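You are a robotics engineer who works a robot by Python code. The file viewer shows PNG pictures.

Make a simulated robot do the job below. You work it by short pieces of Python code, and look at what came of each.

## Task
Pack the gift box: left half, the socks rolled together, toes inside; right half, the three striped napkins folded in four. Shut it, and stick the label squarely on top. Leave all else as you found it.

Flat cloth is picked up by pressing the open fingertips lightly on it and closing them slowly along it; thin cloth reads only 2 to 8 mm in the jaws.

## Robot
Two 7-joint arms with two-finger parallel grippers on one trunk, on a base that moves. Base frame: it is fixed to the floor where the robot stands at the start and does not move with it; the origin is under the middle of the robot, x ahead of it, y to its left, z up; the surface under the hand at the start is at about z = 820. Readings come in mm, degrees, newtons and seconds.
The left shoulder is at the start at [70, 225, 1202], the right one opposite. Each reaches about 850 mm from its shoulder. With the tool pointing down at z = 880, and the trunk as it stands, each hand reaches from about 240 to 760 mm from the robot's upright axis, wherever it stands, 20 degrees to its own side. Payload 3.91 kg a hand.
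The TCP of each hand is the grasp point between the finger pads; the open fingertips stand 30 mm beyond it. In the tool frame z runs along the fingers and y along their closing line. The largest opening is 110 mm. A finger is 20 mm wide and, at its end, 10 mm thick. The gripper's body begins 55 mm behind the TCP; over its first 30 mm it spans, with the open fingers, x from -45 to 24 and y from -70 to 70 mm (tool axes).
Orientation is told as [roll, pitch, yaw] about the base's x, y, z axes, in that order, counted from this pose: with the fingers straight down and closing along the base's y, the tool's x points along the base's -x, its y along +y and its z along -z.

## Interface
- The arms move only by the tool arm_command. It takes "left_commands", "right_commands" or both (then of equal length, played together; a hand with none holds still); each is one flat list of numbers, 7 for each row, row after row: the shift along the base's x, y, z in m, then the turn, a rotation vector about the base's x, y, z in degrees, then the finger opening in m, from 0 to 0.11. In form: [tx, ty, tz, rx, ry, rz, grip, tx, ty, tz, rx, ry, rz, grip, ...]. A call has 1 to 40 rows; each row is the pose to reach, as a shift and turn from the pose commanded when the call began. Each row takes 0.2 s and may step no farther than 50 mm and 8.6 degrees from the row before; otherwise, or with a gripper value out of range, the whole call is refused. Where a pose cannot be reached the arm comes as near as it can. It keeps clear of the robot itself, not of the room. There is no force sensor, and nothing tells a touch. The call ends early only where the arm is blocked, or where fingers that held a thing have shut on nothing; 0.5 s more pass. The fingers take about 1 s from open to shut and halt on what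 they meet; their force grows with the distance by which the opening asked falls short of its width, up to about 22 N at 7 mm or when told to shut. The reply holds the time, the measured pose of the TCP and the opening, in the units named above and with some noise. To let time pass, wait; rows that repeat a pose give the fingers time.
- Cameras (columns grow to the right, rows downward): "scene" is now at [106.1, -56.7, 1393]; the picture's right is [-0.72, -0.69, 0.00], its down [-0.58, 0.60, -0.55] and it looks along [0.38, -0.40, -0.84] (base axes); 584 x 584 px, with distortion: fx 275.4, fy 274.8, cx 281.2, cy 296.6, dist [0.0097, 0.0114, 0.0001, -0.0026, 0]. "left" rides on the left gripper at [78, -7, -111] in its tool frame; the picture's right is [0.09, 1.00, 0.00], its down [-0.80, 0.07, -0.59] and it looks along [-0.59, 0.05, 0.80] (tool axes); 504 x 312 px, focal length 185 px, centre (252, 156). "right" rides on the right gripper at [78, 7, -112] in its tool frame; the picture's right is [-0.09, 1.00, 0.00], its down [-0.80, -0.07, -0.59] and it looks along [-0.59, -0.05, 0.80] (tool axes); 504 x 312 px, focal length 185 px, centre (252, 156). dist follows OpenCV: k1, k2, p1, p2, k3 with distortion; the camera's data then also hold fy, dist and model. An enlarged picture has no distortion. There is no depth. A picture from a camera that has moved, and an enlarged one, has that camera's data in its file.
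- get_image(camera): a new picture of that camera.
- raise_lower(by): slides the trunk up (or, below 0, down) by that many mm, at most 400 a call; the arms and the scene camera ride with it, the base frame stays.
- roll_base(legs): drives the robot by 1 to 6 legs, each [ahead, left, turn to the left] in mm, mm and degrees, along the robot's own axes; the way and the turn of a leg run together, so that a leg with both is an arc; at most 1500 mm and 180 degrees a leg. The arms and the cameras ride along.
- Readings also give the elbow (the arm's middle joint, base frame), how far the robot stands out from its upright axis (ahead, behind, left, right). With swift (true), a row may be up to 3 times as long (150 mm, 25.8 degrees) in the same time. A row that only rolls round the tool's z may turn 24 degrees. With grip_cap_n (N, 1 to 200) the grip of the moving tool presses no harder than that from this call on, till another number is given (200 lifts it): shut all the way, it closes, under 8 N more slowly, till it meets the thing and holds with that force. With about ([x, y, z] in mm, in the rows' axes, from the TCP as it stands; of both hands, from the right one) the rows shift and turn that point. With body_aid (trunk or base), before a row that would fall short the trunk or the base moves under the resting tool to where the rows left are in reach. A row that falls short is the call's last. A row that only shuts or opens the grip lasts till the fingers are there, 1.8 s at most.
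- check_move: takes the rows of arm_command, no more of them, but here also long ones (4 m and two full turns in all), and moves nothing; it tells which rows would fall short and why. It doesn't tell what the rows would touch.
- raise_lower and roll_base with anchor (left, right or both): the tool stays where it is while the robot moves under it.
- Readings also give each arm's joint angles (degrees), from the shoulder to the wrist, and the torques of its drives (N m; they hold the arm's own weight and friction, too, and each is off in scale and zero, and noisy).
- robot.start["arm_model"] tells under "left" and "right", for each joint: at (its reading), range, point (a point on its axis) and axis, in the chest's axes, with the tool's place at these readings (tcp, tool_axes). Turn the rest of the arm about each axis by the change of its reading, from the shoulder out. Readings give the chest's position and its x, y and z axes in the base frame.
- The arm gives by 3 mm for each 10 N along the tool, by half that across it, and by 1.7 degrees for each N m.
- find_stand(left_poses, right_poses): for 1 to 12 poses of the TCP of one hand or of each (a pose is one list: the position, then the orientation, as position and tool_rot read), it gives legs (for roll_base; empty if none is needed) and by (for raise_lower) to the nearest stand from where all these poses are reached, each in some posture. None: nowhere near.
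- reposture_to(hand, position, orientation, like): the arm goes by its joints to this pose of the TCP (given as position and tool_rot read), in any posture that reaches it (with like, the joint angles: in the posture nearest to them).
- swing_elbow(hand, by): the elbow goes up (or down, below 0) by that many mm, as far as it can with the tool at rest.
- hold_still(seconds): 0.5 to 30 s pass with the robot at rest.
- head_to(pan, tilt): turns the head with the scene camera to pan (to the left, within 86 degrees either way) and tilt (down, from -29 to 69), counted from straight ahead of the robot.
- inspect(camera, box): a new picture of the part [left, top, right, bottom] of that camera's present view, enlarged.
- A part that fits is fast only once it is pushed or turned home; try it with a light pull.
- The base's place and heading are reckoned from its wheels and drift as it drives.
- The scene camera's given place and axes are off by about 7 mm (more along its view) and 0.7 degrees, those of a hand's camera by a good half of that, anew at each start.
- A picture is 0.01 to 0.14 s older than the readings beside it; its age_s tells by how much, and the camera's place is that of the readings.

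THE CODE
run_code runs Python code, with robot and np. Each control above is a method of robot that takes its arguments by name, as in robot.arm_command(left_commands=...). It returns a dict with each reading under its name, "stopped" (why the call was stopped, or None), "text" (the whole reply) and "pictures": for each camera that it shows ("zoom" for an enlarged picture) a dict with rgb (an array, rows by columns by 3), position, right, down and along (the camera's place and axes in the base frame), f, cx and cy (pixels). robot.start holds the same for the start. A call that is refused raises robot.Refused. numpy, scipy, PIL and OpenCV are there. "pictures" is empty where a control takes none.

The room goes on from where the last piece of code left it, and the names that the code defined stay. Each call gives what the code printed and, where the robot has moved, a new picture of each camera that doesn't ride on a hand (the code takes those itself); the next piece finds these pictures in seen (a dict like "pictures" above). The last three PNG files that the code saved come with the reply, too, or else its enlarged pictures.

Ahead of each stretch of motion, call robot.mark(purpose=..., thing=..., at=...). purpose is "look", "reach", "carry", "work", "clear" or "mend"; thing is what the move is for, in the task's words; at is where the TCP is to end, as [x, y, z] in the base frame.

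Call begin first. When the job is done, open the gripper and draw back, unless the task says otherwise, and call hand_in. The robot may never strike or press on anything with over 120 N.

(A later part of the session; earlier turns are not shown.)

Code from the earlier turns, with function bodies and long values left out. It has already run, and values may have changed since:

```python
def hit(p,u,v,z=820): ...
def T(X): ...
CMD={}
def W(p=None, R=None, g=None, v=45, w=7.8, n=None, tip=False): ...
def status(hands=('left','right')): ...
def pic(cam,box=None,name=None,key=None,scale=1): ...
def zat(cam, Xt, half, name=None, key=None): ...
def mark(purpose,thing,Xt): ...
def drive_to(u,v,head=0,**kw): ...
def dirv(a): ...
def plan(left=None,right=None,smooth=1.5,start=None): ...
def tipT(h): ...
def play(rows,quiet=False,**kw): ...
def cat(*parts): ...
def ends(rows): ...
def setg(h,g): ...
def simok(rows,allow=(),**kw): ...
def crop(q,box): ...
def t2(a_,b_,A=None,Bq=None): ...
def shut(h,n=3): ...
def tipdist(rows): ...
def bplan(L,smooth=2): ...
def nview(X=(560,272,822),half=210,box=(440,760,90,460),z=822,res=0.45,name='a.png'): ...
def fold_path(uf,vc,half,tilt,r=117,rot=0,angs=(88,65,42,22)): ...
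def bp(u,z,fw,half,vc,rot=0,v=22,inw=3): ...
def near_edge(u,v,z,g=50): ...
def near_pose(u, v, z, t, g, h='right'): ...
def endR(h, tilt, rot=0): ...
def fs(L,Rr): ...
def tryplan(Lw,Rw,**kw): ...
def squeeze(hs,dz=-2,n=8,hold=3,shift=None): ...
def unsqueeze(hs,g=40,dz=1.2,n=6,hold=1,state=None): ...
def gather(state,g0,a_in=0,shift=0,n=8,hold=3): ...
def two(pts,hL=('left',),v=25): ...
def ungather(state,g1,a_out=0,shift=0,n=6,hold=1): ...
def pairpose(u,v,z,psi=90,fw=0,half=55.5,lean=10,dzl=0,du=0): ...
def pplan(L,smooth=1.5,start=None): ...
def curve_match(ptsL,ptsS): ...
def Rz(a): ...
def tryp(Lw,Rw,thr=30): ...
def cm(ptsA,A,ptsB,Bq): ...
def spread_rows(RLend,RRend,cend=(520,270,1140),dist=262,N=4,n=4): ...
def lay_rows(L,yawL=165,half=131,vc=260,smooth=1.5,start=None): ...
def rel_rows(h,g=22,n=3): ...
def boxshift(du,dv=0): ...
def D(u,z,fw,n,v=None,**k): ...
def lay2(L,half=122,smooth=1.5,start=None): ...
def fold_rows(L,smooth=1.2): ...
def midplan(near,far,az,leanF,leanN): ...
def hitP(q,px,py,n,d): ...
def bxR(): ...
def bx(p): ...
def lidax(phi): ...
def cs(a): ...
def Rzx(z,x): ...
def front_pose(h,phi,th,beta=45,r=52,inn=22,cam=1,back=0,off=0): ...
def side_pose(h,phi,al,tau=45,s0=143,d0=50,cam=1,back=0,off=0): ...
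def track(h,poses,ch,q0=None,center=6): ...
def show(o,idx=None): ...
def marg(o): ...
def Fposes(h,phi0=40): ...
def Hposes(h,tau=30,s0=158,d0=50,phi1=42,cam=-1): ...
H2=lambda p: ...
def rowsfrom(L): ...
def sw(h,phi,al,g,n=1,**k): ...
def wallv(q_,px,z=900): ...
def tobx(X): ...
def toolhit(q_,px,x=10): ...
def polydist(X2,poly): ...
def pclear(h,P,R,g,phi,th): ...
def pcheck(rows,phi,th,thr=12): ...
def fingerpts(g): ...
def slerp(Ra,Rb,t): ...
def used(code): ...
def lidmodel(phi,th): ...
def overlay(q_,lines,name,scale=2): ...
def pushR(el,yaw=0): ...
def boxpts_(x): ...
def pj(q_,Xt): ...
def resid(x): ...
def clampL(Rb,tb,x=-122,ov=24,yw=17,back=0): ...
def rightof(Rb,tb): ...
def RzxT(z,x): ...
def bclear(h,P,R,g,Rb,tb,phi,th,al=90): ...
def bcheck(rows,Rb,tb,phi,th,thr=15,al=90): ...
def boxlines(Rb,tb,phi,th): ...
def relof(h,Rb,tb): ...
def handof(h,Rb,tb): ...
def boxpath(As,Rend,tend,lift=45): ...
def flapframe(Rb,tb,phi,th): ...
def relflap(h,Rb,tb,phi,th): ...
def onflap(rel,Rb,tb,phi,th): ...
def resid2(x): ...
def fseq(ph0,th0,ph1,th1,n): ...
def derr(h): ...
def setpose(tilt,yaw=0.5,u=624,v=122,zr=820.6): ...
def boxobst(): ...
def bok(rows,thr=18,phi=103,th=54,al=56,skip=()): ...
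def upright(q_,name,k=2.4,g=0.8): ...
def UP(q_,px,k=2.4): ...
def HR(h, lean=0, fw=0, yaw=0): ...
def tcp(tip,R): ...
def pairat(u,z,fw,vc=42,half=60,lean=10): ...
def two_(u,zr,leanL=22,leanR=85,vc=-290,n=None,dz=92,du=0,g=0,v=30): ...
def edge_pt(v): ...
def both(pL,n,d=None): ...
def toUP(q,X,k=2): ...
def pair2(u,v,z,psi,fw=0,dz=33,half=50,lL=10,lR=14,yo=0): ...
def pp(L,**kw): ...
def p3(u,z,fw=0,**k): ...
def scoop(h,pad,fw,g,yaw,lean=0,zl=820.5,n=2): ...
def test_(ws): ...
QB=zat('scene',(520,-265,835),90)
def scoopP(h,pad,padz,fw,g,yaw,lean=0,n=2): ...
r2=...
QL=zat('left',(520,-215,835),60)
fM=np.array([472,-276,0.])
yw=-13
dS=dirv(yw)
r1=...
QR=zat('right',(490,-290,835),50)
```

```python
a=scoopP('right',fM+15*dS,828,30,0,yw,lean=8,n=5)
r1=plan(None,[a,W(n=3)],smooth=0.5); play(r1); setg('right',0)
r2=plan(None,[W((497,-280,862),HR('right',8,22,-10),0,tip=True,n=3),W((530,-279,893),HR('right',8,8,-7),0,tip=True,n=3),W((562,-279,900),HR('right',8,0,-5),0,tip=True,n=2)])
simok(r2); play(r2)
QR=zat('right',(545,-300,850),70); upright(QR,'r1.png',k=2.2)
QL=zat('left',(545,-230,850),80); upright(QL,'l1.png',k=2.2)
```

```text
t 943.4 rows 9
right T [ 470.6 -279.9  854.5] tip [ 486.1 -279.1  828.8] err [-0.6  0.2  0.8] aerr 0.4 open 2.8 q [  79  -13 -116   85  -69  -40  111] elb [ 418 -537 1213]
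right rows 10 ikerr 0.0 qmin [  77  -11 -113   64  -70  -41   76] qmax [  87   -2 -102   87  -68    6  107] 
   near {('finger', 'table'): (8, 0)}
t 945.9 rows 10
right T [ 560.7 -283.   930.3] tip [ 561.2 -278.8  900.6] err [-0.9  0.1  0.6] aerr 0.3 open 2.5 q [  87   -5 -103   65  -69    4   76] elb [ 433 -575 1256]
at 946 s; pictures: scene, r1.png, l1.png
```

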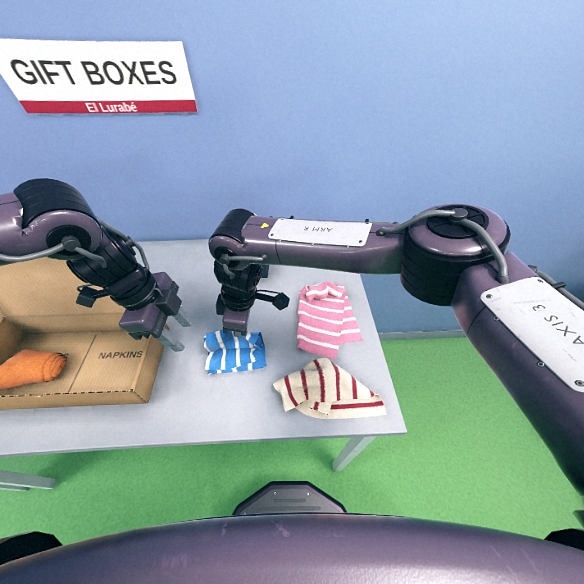

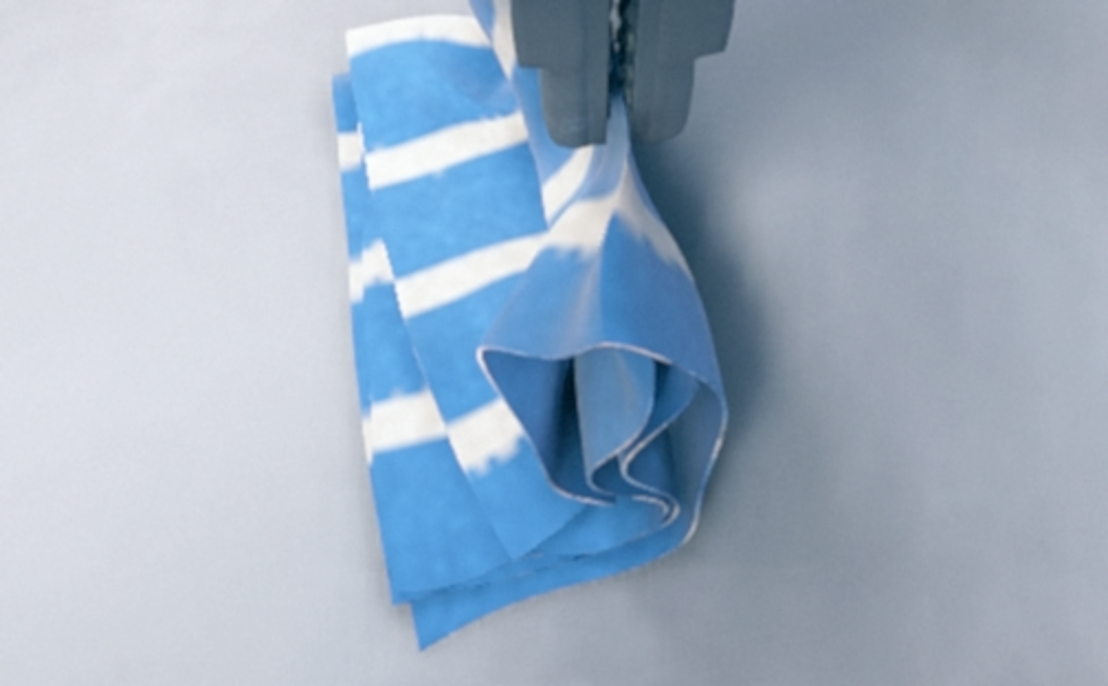

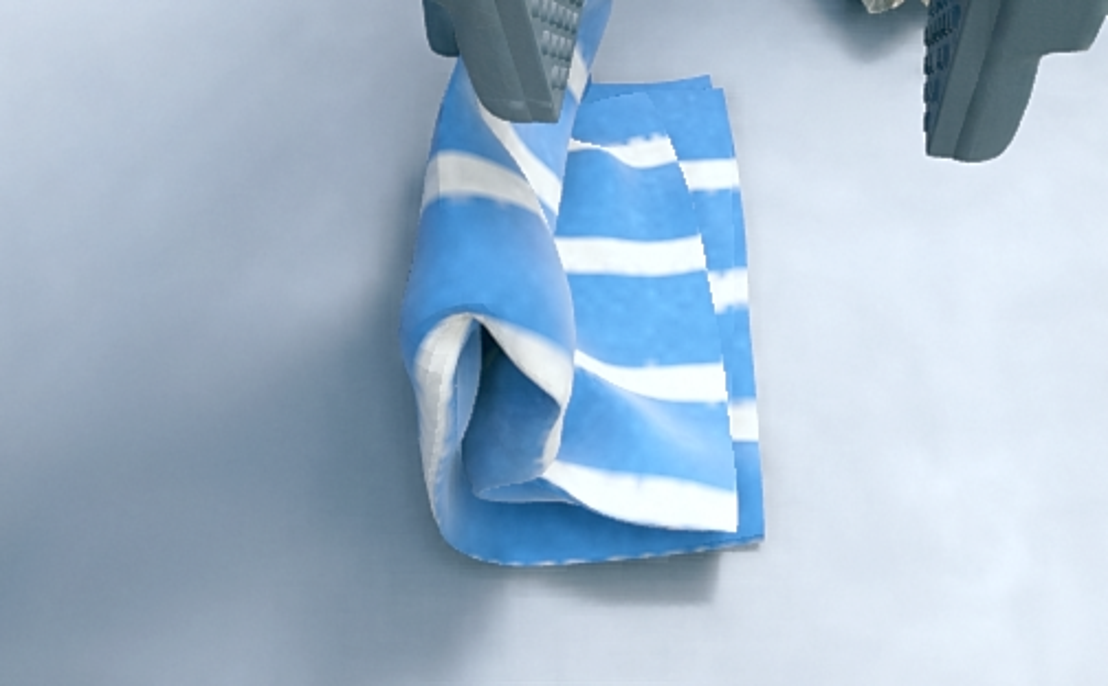

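```python
r2=plan(None,[W((605,-277,885),HR('right',8,-8,0),0,tip=True,n=3),W((640,-276,850),HR('right',8,-16,2),0,tip=True,n=3),W((650,-276,836),HR('right',8,-18,2),0,tip=True,n=2)])
simok(r2); play(r2)
QR=zat('right',(580,-300,835),80); upright(QR,'r1.png',k=2.2)
QL=zat('left',(580,-230,835),90); upright(QL,'l1.png',k=2.2)
QS=zat('scene',(575,-275,830),110,'s1.png')
```

```text
right rows 10 ikerr 47.1 qmin [  83  -21 -145   28  -69    8   62] qmax [  94   -7 -105   61  -34   55   88] 
   near {('finger', 'table'): (14, 9)}
10 right hand would fall short: row 4, 5, 6, 7, 8, 9, 10 (row 4: the arm would meet the robot's body; short by 7.0 mm and 1.0 degrees; no clear posture reaches the last pose from here; it does with the base 100.0 mm ahead and 0.0 to the left and the trunk moved by -150.0; with body_aid the robot looks for a place from which the rows are in reach)
Traceback (most recent call last):
  File "code394", line 3, in <module>
    simok(r2); play(r2)
    ~~~~~^^^^
  File "code73", line 9, in simok
    if not chk(rows): raise RuntimeError('reach')
                      ^^^^^^^^^^^^^^^^^^^^^^^^^^^
RuntimeError: reach
at 946 s; pictures: scene
```

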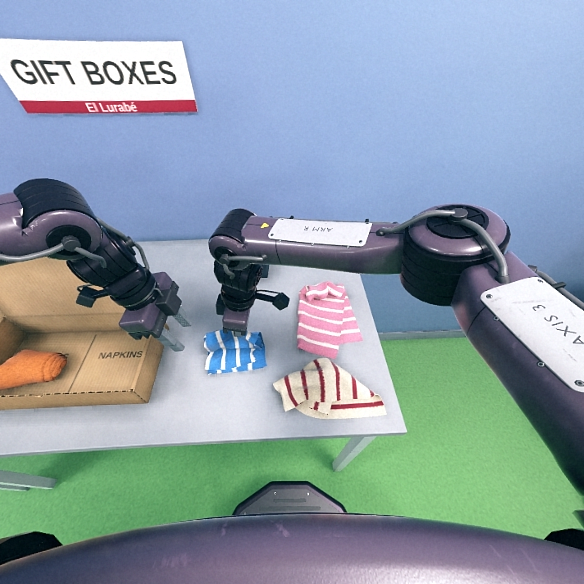

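```python
gl=CMD['left'][2]
drive_to(122,-275,0,anchor='both'); setg('right',0); setg('left',gl); status()
r2=plan(None,[W((605,-277,885),HR('right',8,-4,0),0,tip=True,n=3),W((640,-276,850),HR('right',8,-8,2),0,tip=True,n=3),W((650,-276,836),HR('right',8,-10,2),0,tip=True,n=2)])
simok(r2); play(r2)
QR=zat('right',(580,-300,835),80); upright(QR,'r1.png',k=2.2)
QL=zat('left',(580,-230,835),90); upright(QL,'l1.png',k=2.2)
QS=zat('scene',(575,-275,830),110,'s1.png')
```

```text
base [ 120.5 -269.5    0. ] 0.1 None [500.0, 260.0, 500.0, 380.0]
left T [ 501.4 -176.9 1018.6] tip [ 500.8 -184.2  989.5] err [0. 0. 0.] aerr 0.0 open 45.9 q [ 108   45 -110  124  -63   10   76] elb [ 406  150 1339]
right T [ 561.5 -281.5  929.6] tip [ 562.  -277.3  899.9] err [0. 0. 0.] aerr 0.0 open 2.5 q [  87   21 -102   98  -69   -4   80] elb [ 474 -587 1258]
right rows 10 ikerr 0.0 qmin [  83    1 -114   50  -67   -1   51] qmax [  89   21 -104   96  -65   23   78] 
   near {('finger', 'table'): (15, 9)}
t 951.3 rows 10
right T [ 656.1 -279.8  865.5] tip [ 650.7 -275.9  836.2] err [0.8 0.2 0.2] aerr 0.2 open 2.8 q [  82    1 -111   49  -70   20   49] elb [ 484 -483 1227]
at 951 s; pictures: scene, r1.png, l1.png, s1.png
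```

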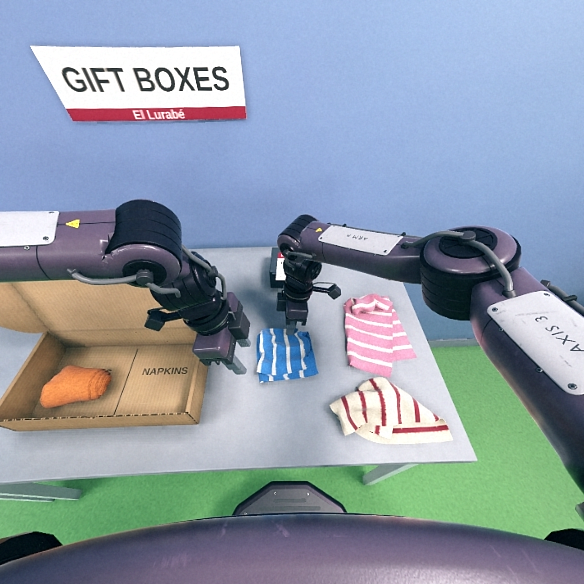

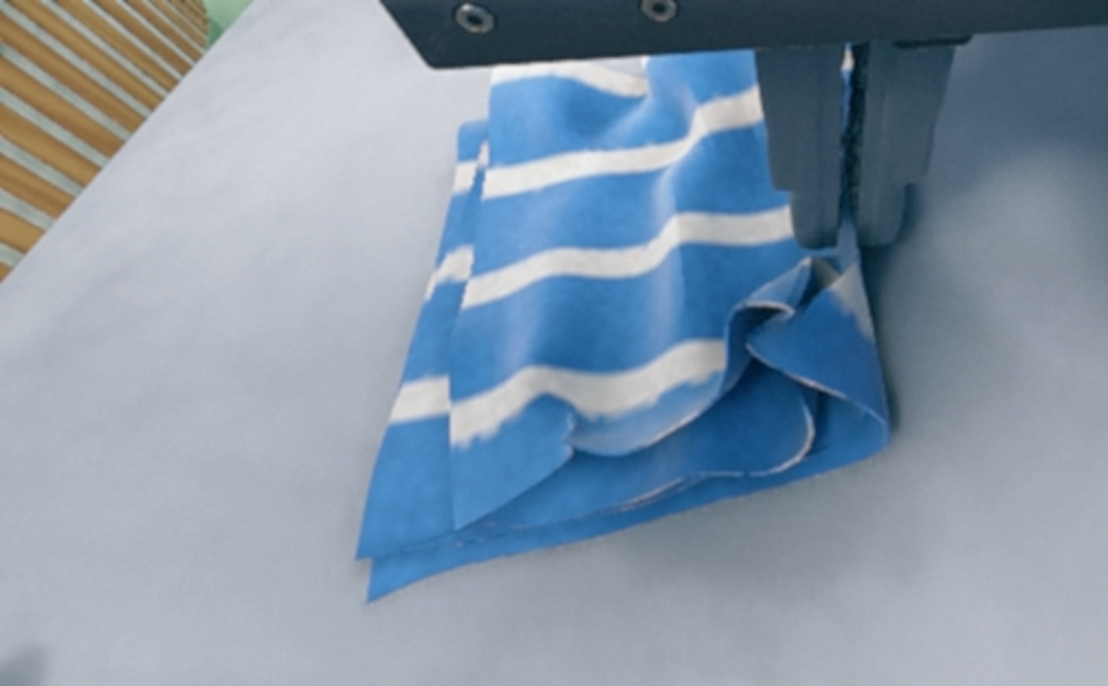

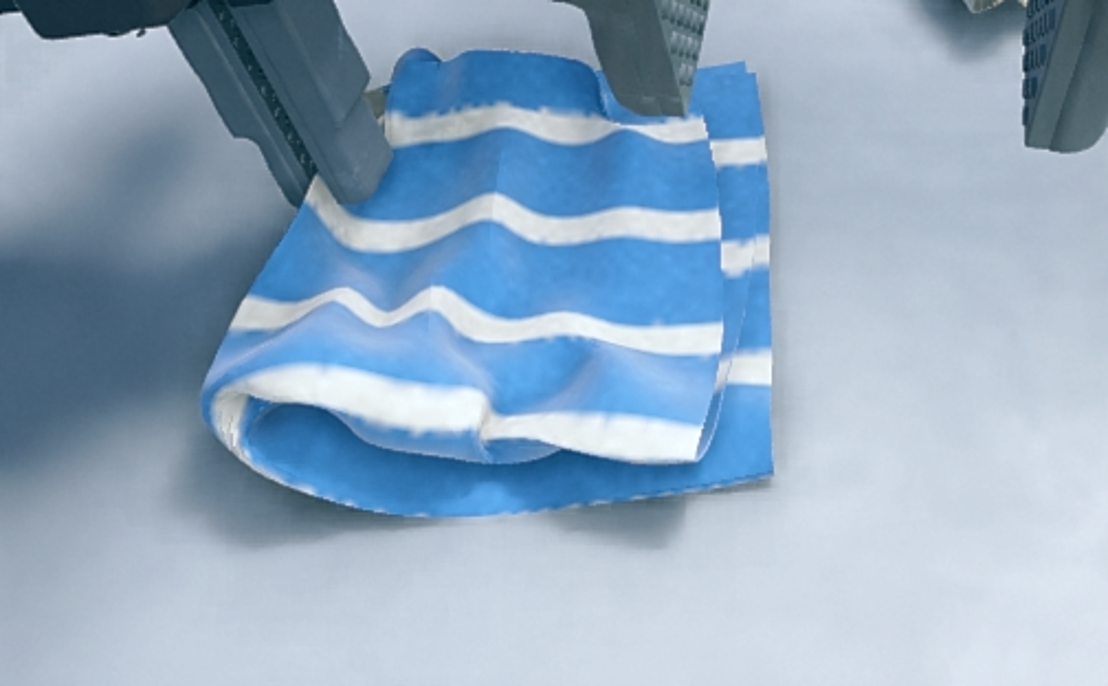

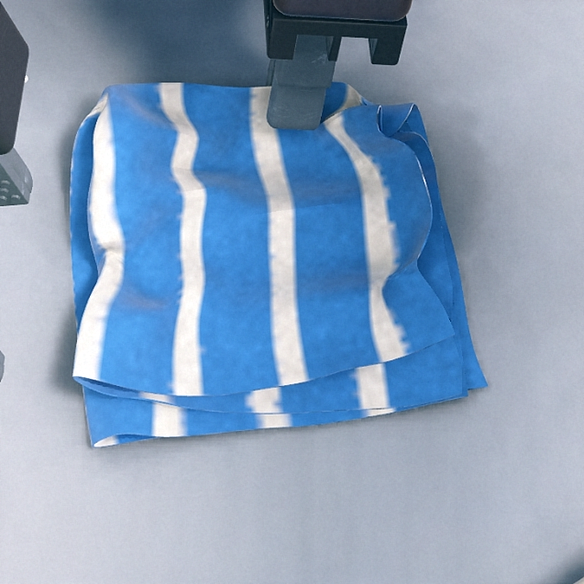

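```python
mark('reach','blue napkin',(630,-270,900))
r1={'right':ungather(CMD['right'],44,0,6,n=3,hold=1)}
r2=plan([W((540,-215,940),HR('left',0,-3,0),56,tip=True,n=5),W((625,-222,880),HR('left',-6,-5,0),56,tip=True,n=4)],[W((652,-290,875),HR('right',14,-6,0),50,tip=True,n=3),W((628,-328,872),HR('right',24,-5,0),56,tip=True,n=3),W(n=3)],start=ends(r1))
rows=cat(r1,r2); print(tipdist(rows)); simok(rows); bok(rows); play(rows)
QR=zat('right',(600,-330,835),60); upright(QR,'r1.png',k=2.2)
QL=zat('left',(600,-205,835),60); upright(QL,'l1.png',k=2.2)
QS=zat('scene',(575,-275,830),110,'s1.png')
```

```text
[233, 234, 235, 237, 230, 215, 198, 181, 165, 148, 129, 114, 105, 105, 106, 106, 106, 106]
right rows 18 ikerr 0.0 qmin [  80    0 -113   46  -69   14   48] qmax [  85   32 -101   81  -57   23   55] 
   near {('finger', 'table'): (11, 2)}
left rows 18 ikerr 0.0 qmin [  95    3 -122   70  -70    9   67] qmax [ 107   44 -108  123  -64   18   82] 
   near {}
t 956.2 rows 18
right T [ 630.  -340.5  899.8] tip [ 627.5 -328.3  872.5] err [-0.4 -0.3  0.5] aerr 0.1 open 56.1 q [  81   32 -101   82  -57   13   52] elb [ 449 -640 1232]
left T [ 627.9 -224.6  909.1] tip [ 625.3 -221.4  879.4] err [ 0.3  0.5 -0.6] aerr 0.2 open 53.9 q [  95    4 -120   72  -70   16   67] elb [ 488  -41 1294]
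at 956 s; pictures: scene, r1.png, l1.png, s1.png
```

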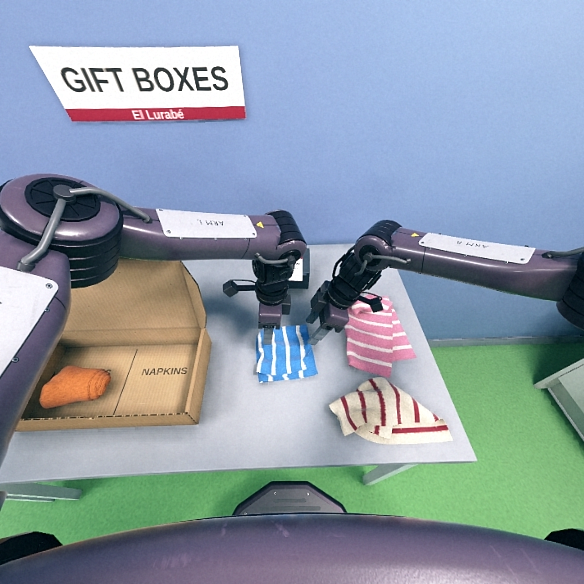

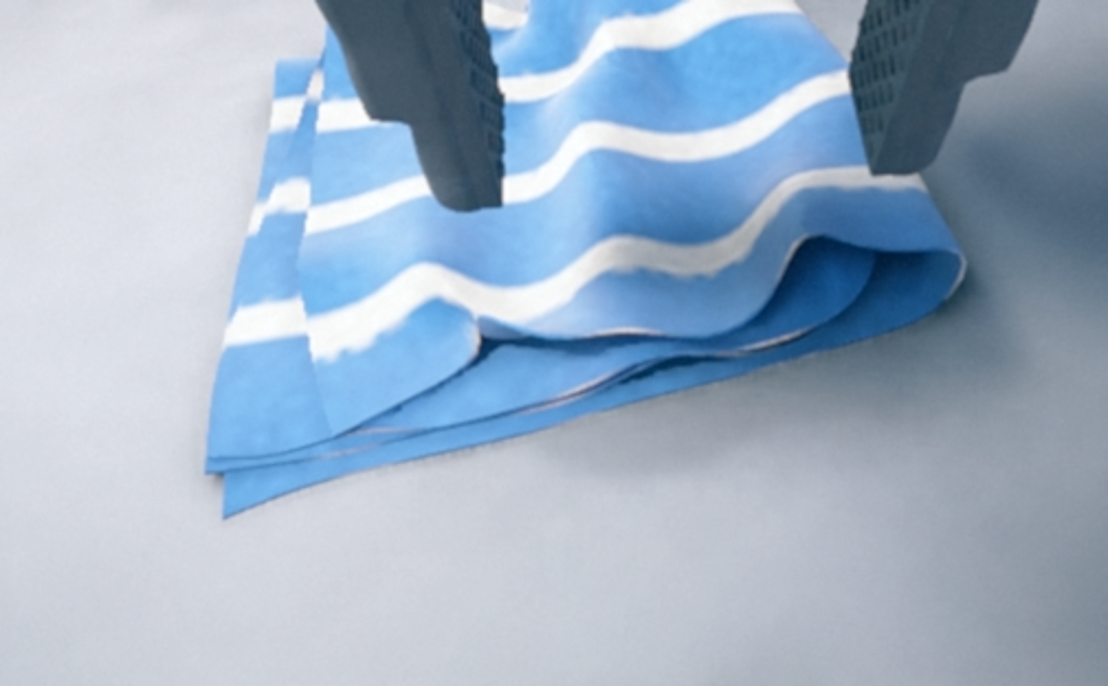

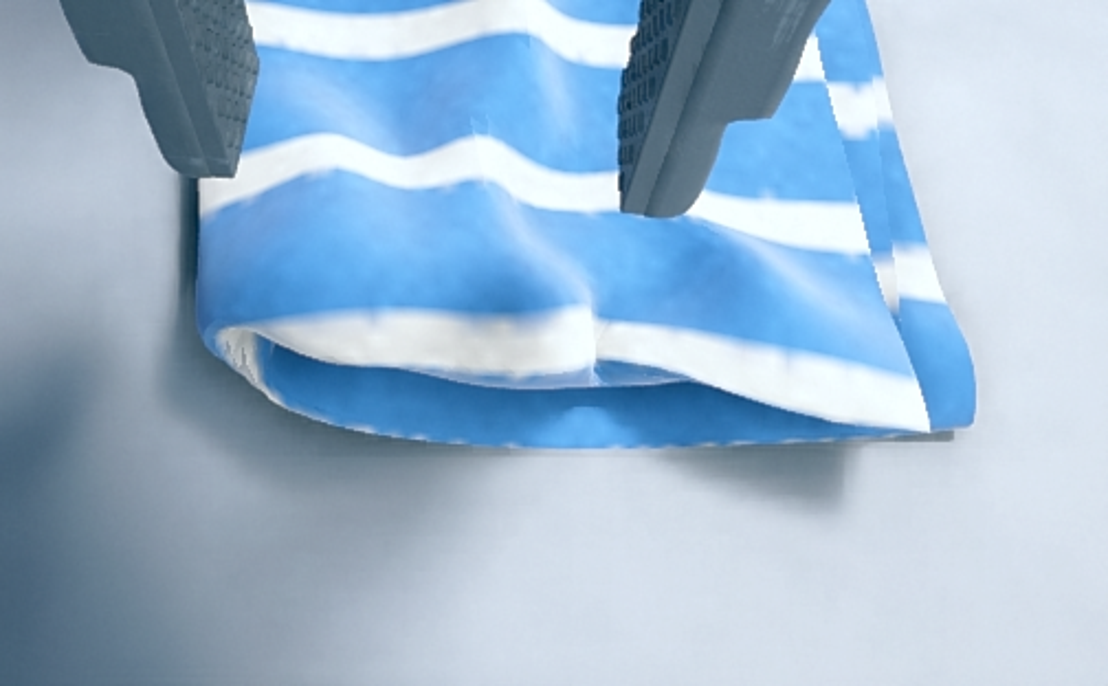

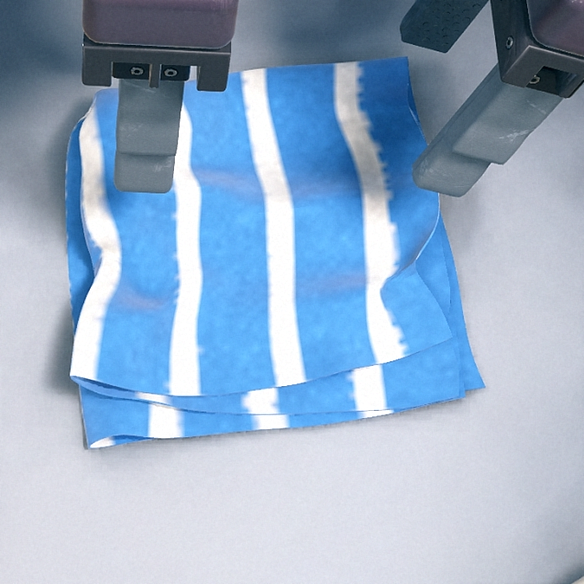

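```python
print('outer apex R',t2(UP(QR,(966,262),2.2),(408,58),QR,QS))
for nm,p,z in [('inner apex',(876,258),835),('bottom edge',(760,368),821),('bottom edge2',(880,335),822),('top edge',(700,335),830)]: print(nm,T(hit(QR,*UP(QR,p,2.2),z)).round())
for nm,p,z in [('apex L',(200,330),836),('apex L2',(200,215),834),('bottom edge L',(400,438),826),('top edge L',(400,368),838)]: print(nm,T(hit(QL,*UP(QL,p,2.2),z)).round())
for nm,p,z in [('far mid',(255,69),836),('corner L',(100,92),838),('endTopL',(70,377),835),('endBotL',(90,448),824),('endTopR',(455,335),824),('endBotR',(486,387),821)]: print(nm,T(hit(QS,*p,z)).round())
```

```text
outer apex R (array([ 675. , -326.2,  835.1]), [0.4, 0.4])
inner apex [ 659. -322.  835.]
bottom edge [ 636. -331.  821.]
bottom edge2 [ 658. -328.  822.]
top edge [ 626. -329.  830.]
apex L [ 661. -200.  836.]
apex L2 [ 665. -221.  834.]
bottom edge L [ 625. -188.  826.]
top edge L [ 627. -197.  838.]
far mid [ 671. -264.  836.]
corner L [ 659. -201.  838.]
endTopL [ 540. -195.  835.]
endBotL [ 518. -202.  824.]
endTopR [ 559. -337.  824.]
endBotR [ 540. -347.  821.]
at 956 s; pictures: none, as the robot has not moved
```

```python
yw=6; RLb=HR('left',-4,-4,yw); RRb=HR('right',22,-4,yw)
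cL=np.array([646,-212.5,0]); cR=np.array([657,-312.5,0])
mark('reach','blue napkin',(652,-262,853))
rows=plan([W(cL+[0,0,866],RLb,50,tip=True,n=3),W(cL+[0,0,838],RLb,50,tip=True,n=3),W(cL+[0,0,822.8],RLb,50,tip=True,n=3)],
          [W(cR+[0,0,866],RRb,52,tip=True,n=3),W(cR+[0,0,840],RRb,52,tip=True,n=3),W(cR+[0,0,825.2],RRb,52,tip=True,n=3)],smooth=0.8)
print(tipdist(rows)); simok(rows,allow=('table',)); bok(rows); play(rows)
QR=zat('right',(650,-320,835),45); upright(QR,'r1.png',k=2.2)
QL=zat('left',(640,-205,835),45); upright(QL,'l1.png',k=2.2)
```

```text
[105, 103, 101, 101, 101, 101, 101, 101, 101, 101]
left rows 10 ikerr 0.0 qmin [  85    4 -120   59  -70   11   63] qmax [  94    5 -117   69  -69   16   67] 
   near {('finger', 'table'): (2, 9)}
right rows 10 ikerr 0.0 qmin [  77   20 -104   63  -59   14   40] qmax [  82   30 -102   79  -58   18   50] 
   near {('finger', 'table'): (1, 9)}
t 958.5 rows 10
left T [ 648.2 -213.9  853.2] tip [ 645.9 -211.9  823.3] err [-0.1  0.5  0.5] aerr 0.1 open 49.9 q [  88    3 -124   62  -64   15   68] elb [ 488  -47 1257]
right T [ 659.6 -323.6  853.4] tip [ 656.5 -312.6  825.7] err [-0.5 -0.1  0.5] aerr 0.1 open 52.1 q [  78   20 -106   65  -56   17   42] elb [ 469 -584 1214]
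at 959 s; pictures: scene, r1.png, l1.png
```

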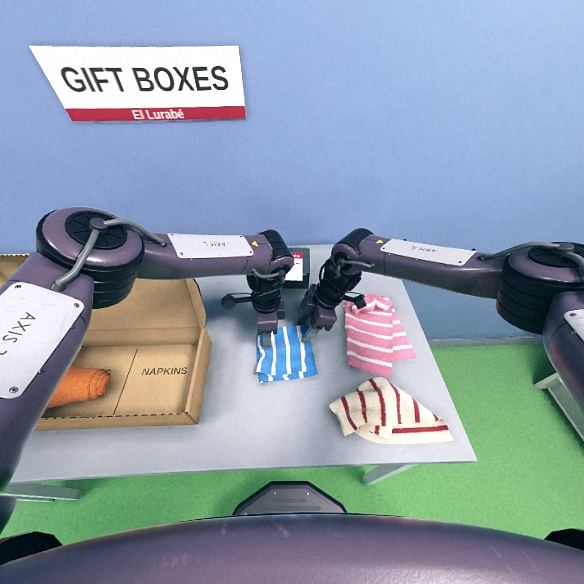

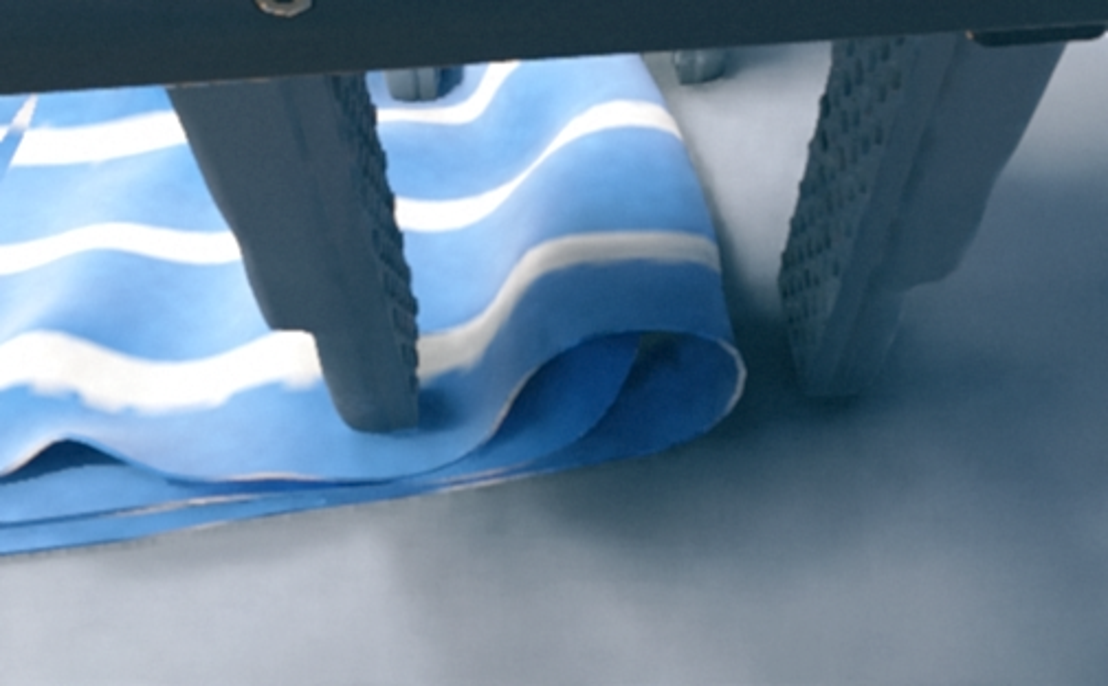

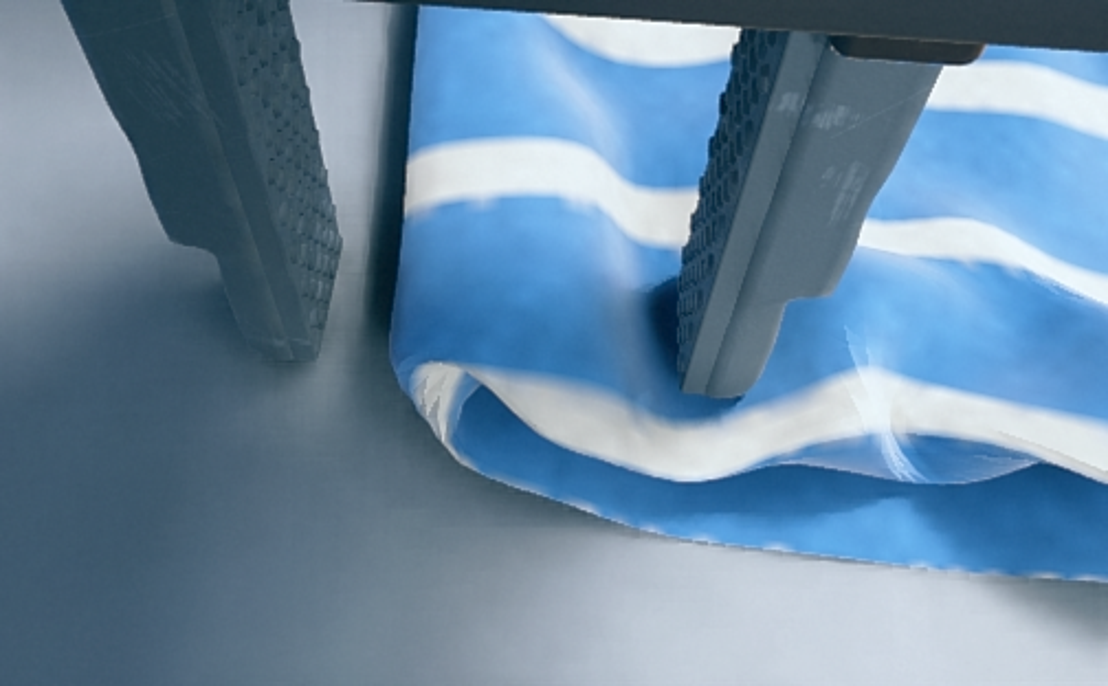

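```python
def pinclose(h,g0,pin,n=9,hold=3,dz=-1.0,gend=5):
    # the finger on side `pin` (table-frame direction) stays
    P,R,_=CMD[h]; y=R[:,1]*np.sign(T(R[:,1])[:2]@np.array(pin[:2])); out=[]
    for i in range(1,n+hold+1):
        f=min(1,i/n); f2=np.clip((i-1.2)/n,0,1); out.append((P+y*(g0-gend)/2*f2+[0,0,dz],R,g0*(1-f)))
    return out
mark('mend','blue napkin',(610,-265,980))
play({'left':pinclose('left',50,(-1,0)),'right':pinclose('right',52,(-1,0))}); setg('left',0); setg('right',0)
tL,tR=tipT('left'),tipT('right'); print(tL,tR)
rows=plan([W(tL+[-6,-2,40],HR('left',-2,0,4),0,tip=True,n=3),W((590,-222,950),HR('left',4,0,0),0,tip=True,n=4)],[W(tR+[-8,-2,38],HR('right',20,0,4),0,tip=True,n=3),W((590,-323,950),HR('right',16,0,0),0,tip=True,n=4)])
print(tipdist(rows)); simok(rows,allow=('table',)); bok(rows); play(rows)
QR=zat('right',(590,-320,900),60); upright(QR,'r1.png',k=2.2)
QL=zat('left',(590,-215,900),60); upright(QL,'l1.png',k=2.2)
QS=zat('scene',(590,-272,890),110,'s1.png')
```

```text
t 961.6 rows 12
left T [ 625.6 -216.7  854.1] tip [ 623.4 -214.9  824.2] err [-0.4 -0.   0.9] aerr 0.1 open 5.9 q [  89    6 -122   70  -64   12   71] elb [ 488  -32 1260]
right T [ 636.6 -325.6  853.8] tip [ 633.4 -314.5  826.1] err [-0.2  0.3  0.2] aerr 0.3 open 3.4 q [  78   24 -104   72  -56   14   44] elb [ 462 -602 1212]
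[ 623.68 -214.85  823.37] [ 633.69 -314.95  825.84]
[101, 101, 100, 100, 100, 101, 101, 101, 101]
left rows 9 ikerr 0.0 qmin [  88    6 -120   69  -68    5   70] qmax [ 102   21 -112   97  -66   11   75] 
   near {('finger', 'table'): (8, 0)}
right rows 9 ikerr 0.0 qmin [  78   25 -104   73  -66    4   44] qmax [ 91  35 -98 100 -56  13  66] 
   near {('finger', 'table'): (8, 0)}
('left', 3, {('cam', 'sideR'): 18})
('left', 4, {('cam', 'sideR'): 14})
('left', 5, {('cam', 'sideR'): 14})
('left', 6, {('cam', 'sideR'): 9})
('left', 7, {('cam', 'sideR'): 10})
('left', 8, {('cam', 'sideR'): 14})
Traceback (most recent call last):
  File "code399", line 12, in <module>
    print(tipdist(rows)); simok(rows,allow=('table',)); bok(rows); play(rows)
                                                        ~~~^^^^^^
  File "code306", line 8, in bok
    if bad: print(*bad[:10],sep='\n'); raise RuntimeError('box clearance')
                                       ^^^^^^^^^^^^^^^^^^^^^^^^^^^^^^^^^^^
RuntimeError: box clearance
at 962 s; pictures: scene
```

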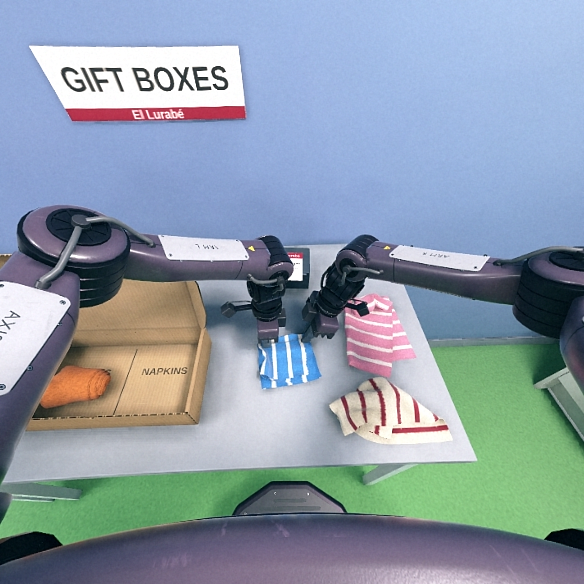

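```python
QR=zat('right',(625,-320,835),45); upright(QR,'r1.png',k=2.2)
QL=zat('left',(615,-205,835),45); upright(QL,'l1.png',k=2.2)
QS=zat('scene',(575,-275,830),110,'s1.png')
```

```text
at 962 s; pictures: r1.png, l1.png, s1.png
```

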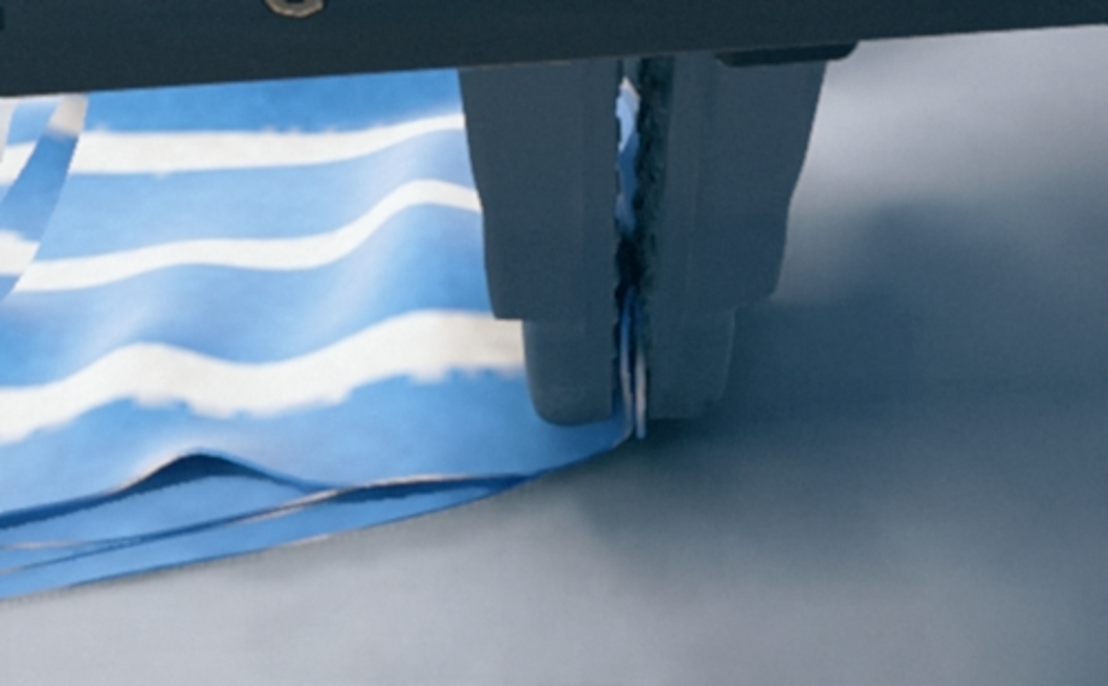

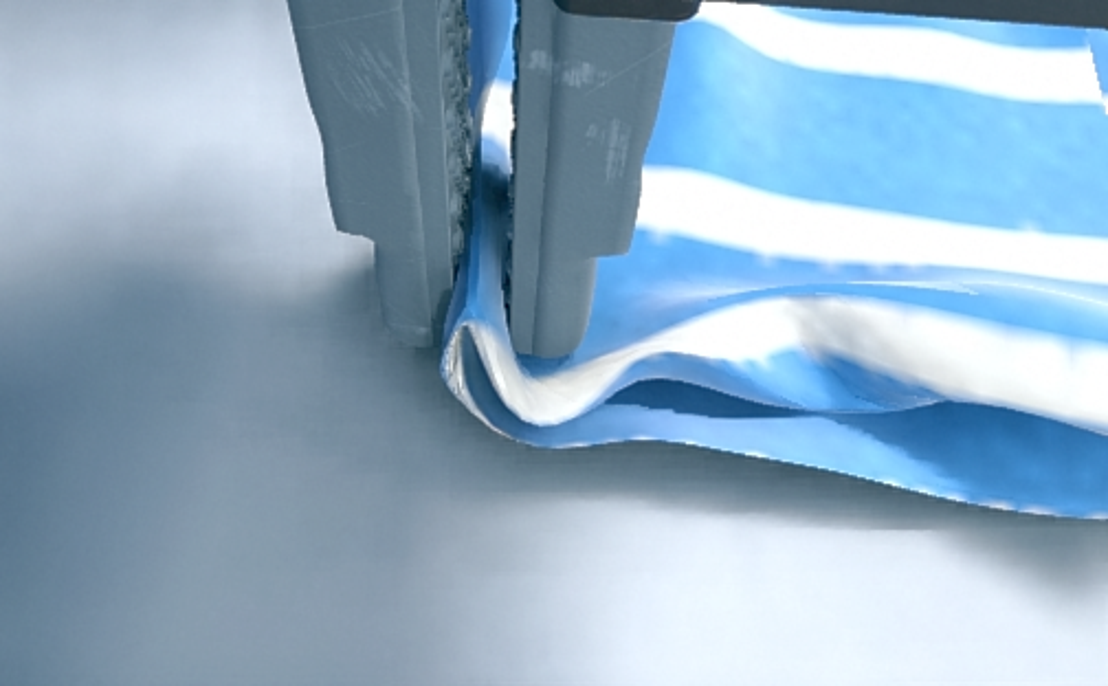

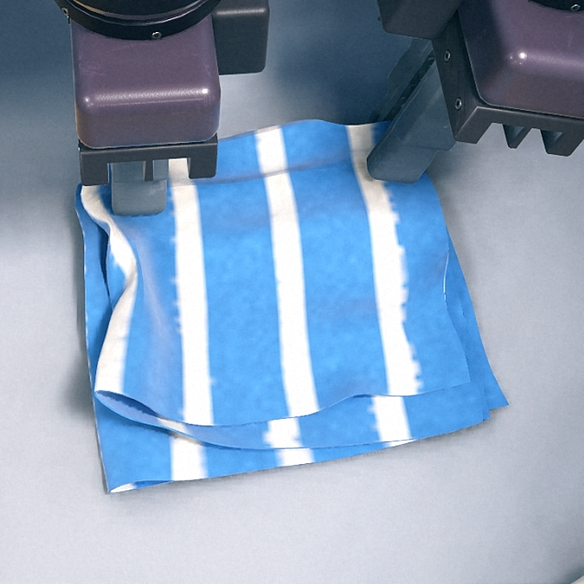

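```python
rows=plan([W(tL+[-10,-10,42],HR('left',-4,0,4),0,tip=True,n=3),W((555,-235,945),HR('left',0,0,0),0,tip=True,n=4),W((500,-232,1040),HR('left',8,0,0),0,tip=True,n=4)],
          [W(tR+[-14,-10,40],HR('right',21,0,4),0,tip=True,n=3),W((555,-336,945),HR('right',18,0,0),0,tip=True,n=4),W((500,-333,1040),HR('right',12,0,0),0,tip=True,n=4)])
print(tipdist(rows)); simok(rows,allow=('table',)); bok(rows); play(rows)
QR=zat('right',(500,-330,980),60); upright(QR,'r1.png',k=2.2)
QL=zat('left',(500,-230,980),60); upright(QL,'l1.png',k=2.2)
QS=zat('scene',(500,-282,980),100,'s1.png')
```

```text
[101, 100, 100, 100, 100, 101, 101, 101, 101, 101, 101, 101, 101]
left rows 13 ikerr 0.0 qmin [  88    6 -120   69  -70    6   70] qmax [ 117   29 -108  121  -66   18   93] 
   near {('finger', 'table'): (9, 0)}
right rows 13 ikerr 0.0 qmin [  78   25 -104   73  -71    3   44] qmax [111  42 -97 124 -56  15  87] 
   near {('finger', 'table'): (8, 0)}
t 964.8 rows 13
left T [ 499.8 -227.3 1069.4] tip [ 499.8 -231.4 1039.7] err [-0.2  0.5 -0.3] aerr 0.2 open 2.8 q [ 114   30 -105  121  -69   17   92] elb [ 435   88 1385]
right T [ 500.3 -338.9 1069.5] tip [ 500.2 -332.6 1040.2] err [0.3 0.4 0.2] aerr 0.2 open 3.4 q [ 110   39 -101  124  -71   14   87] elb [ 420 -671 1357]
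at 966 s; pictures: scene, r1.png, l1.png, s1.png
```

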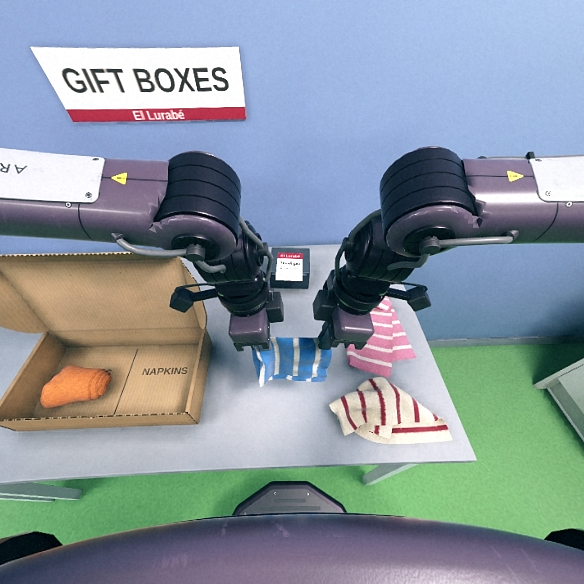

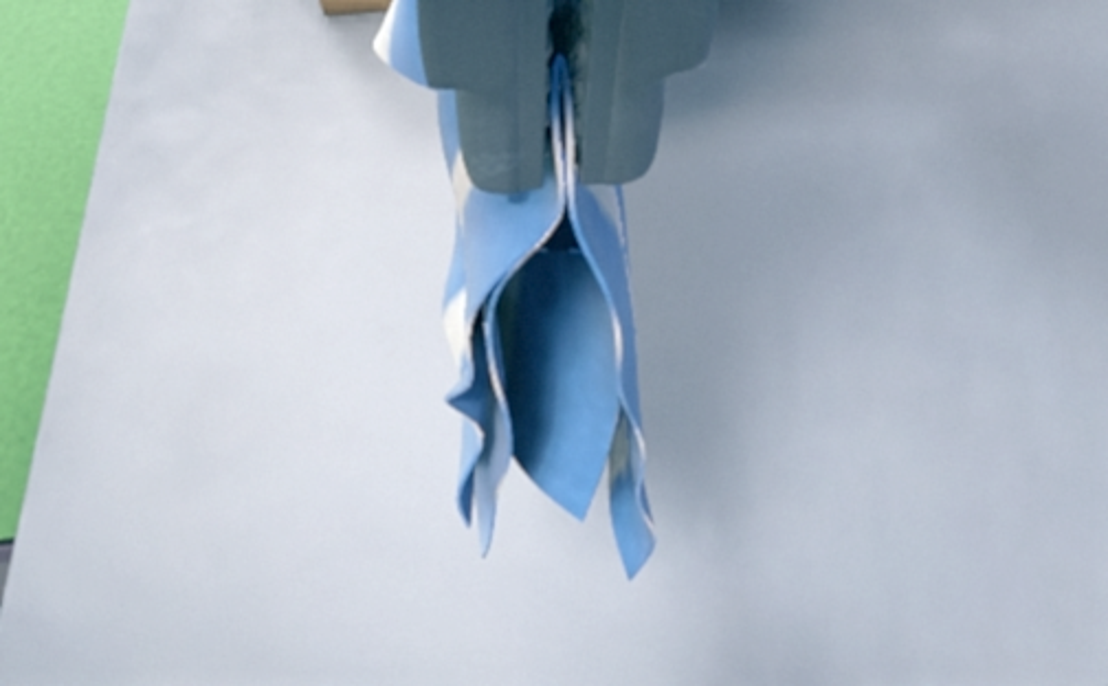

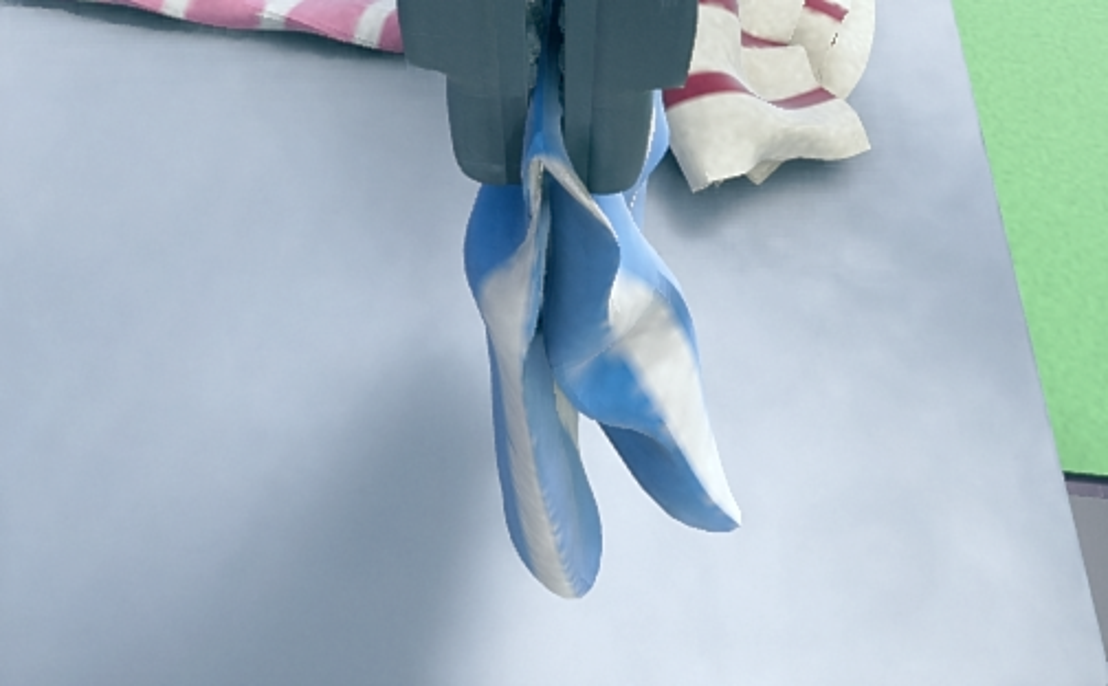

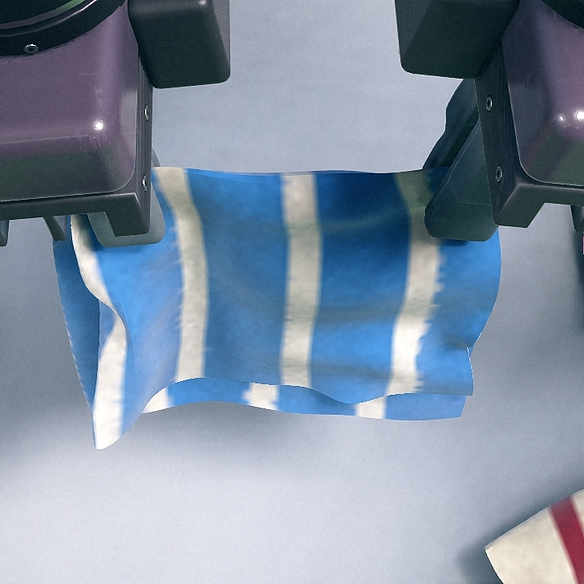

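```python
mark('carry','blue napkin',(485,33,1095))
rows=pplan([dict(u=500,v=-282,z=1068,half=50.5,n=3)]); simok(rows); play(rows,quiet=True)
drive_to(105,45,0); setg('left',0); setg('right',0); status()
QS=zat('scene',(520,60,880),190,'s1.png')
QR=pic('right'); upright(QR,'r1.png')
QL=pic('left'); upright(QL,'l1.png')
```

```text
left rows 5 ikerr 0.0 qmin [ 116   30 -107  120  -67   18   92] qmax [ 121   31 -106  121  -65   22   93] 
   near {}
right rows 5 ikerr 0.0 qmin [ 112   36 -107  123  -69   16   87] qmax [ 120   39 -103  124  -67   22   89] 
   near {}
base [109.8  42.2   0. ] -0.4 None [440.0, 260.0, 440.0, 460.0]
left T [ 489.5   84.1 1097.3] tip [ 489.4   79.  1067.7] err [0. 0. 0.] aerr 0.0 open 2.8 q [ 117   33 -102  122  -70   21   92] elb [ 415  412 1391]
right T [ 488.9  -27.1 1097.7] tip [ 488.8  -21.7 1068.2] err [0. 0. 0.] aerr 0.0 open 3.4 q [ 117   37 -102  123  -71   21   89] elb [ 402 -349 1386]
at 971 s; pictures: scene, s1.png, r1.png, l1.png
```

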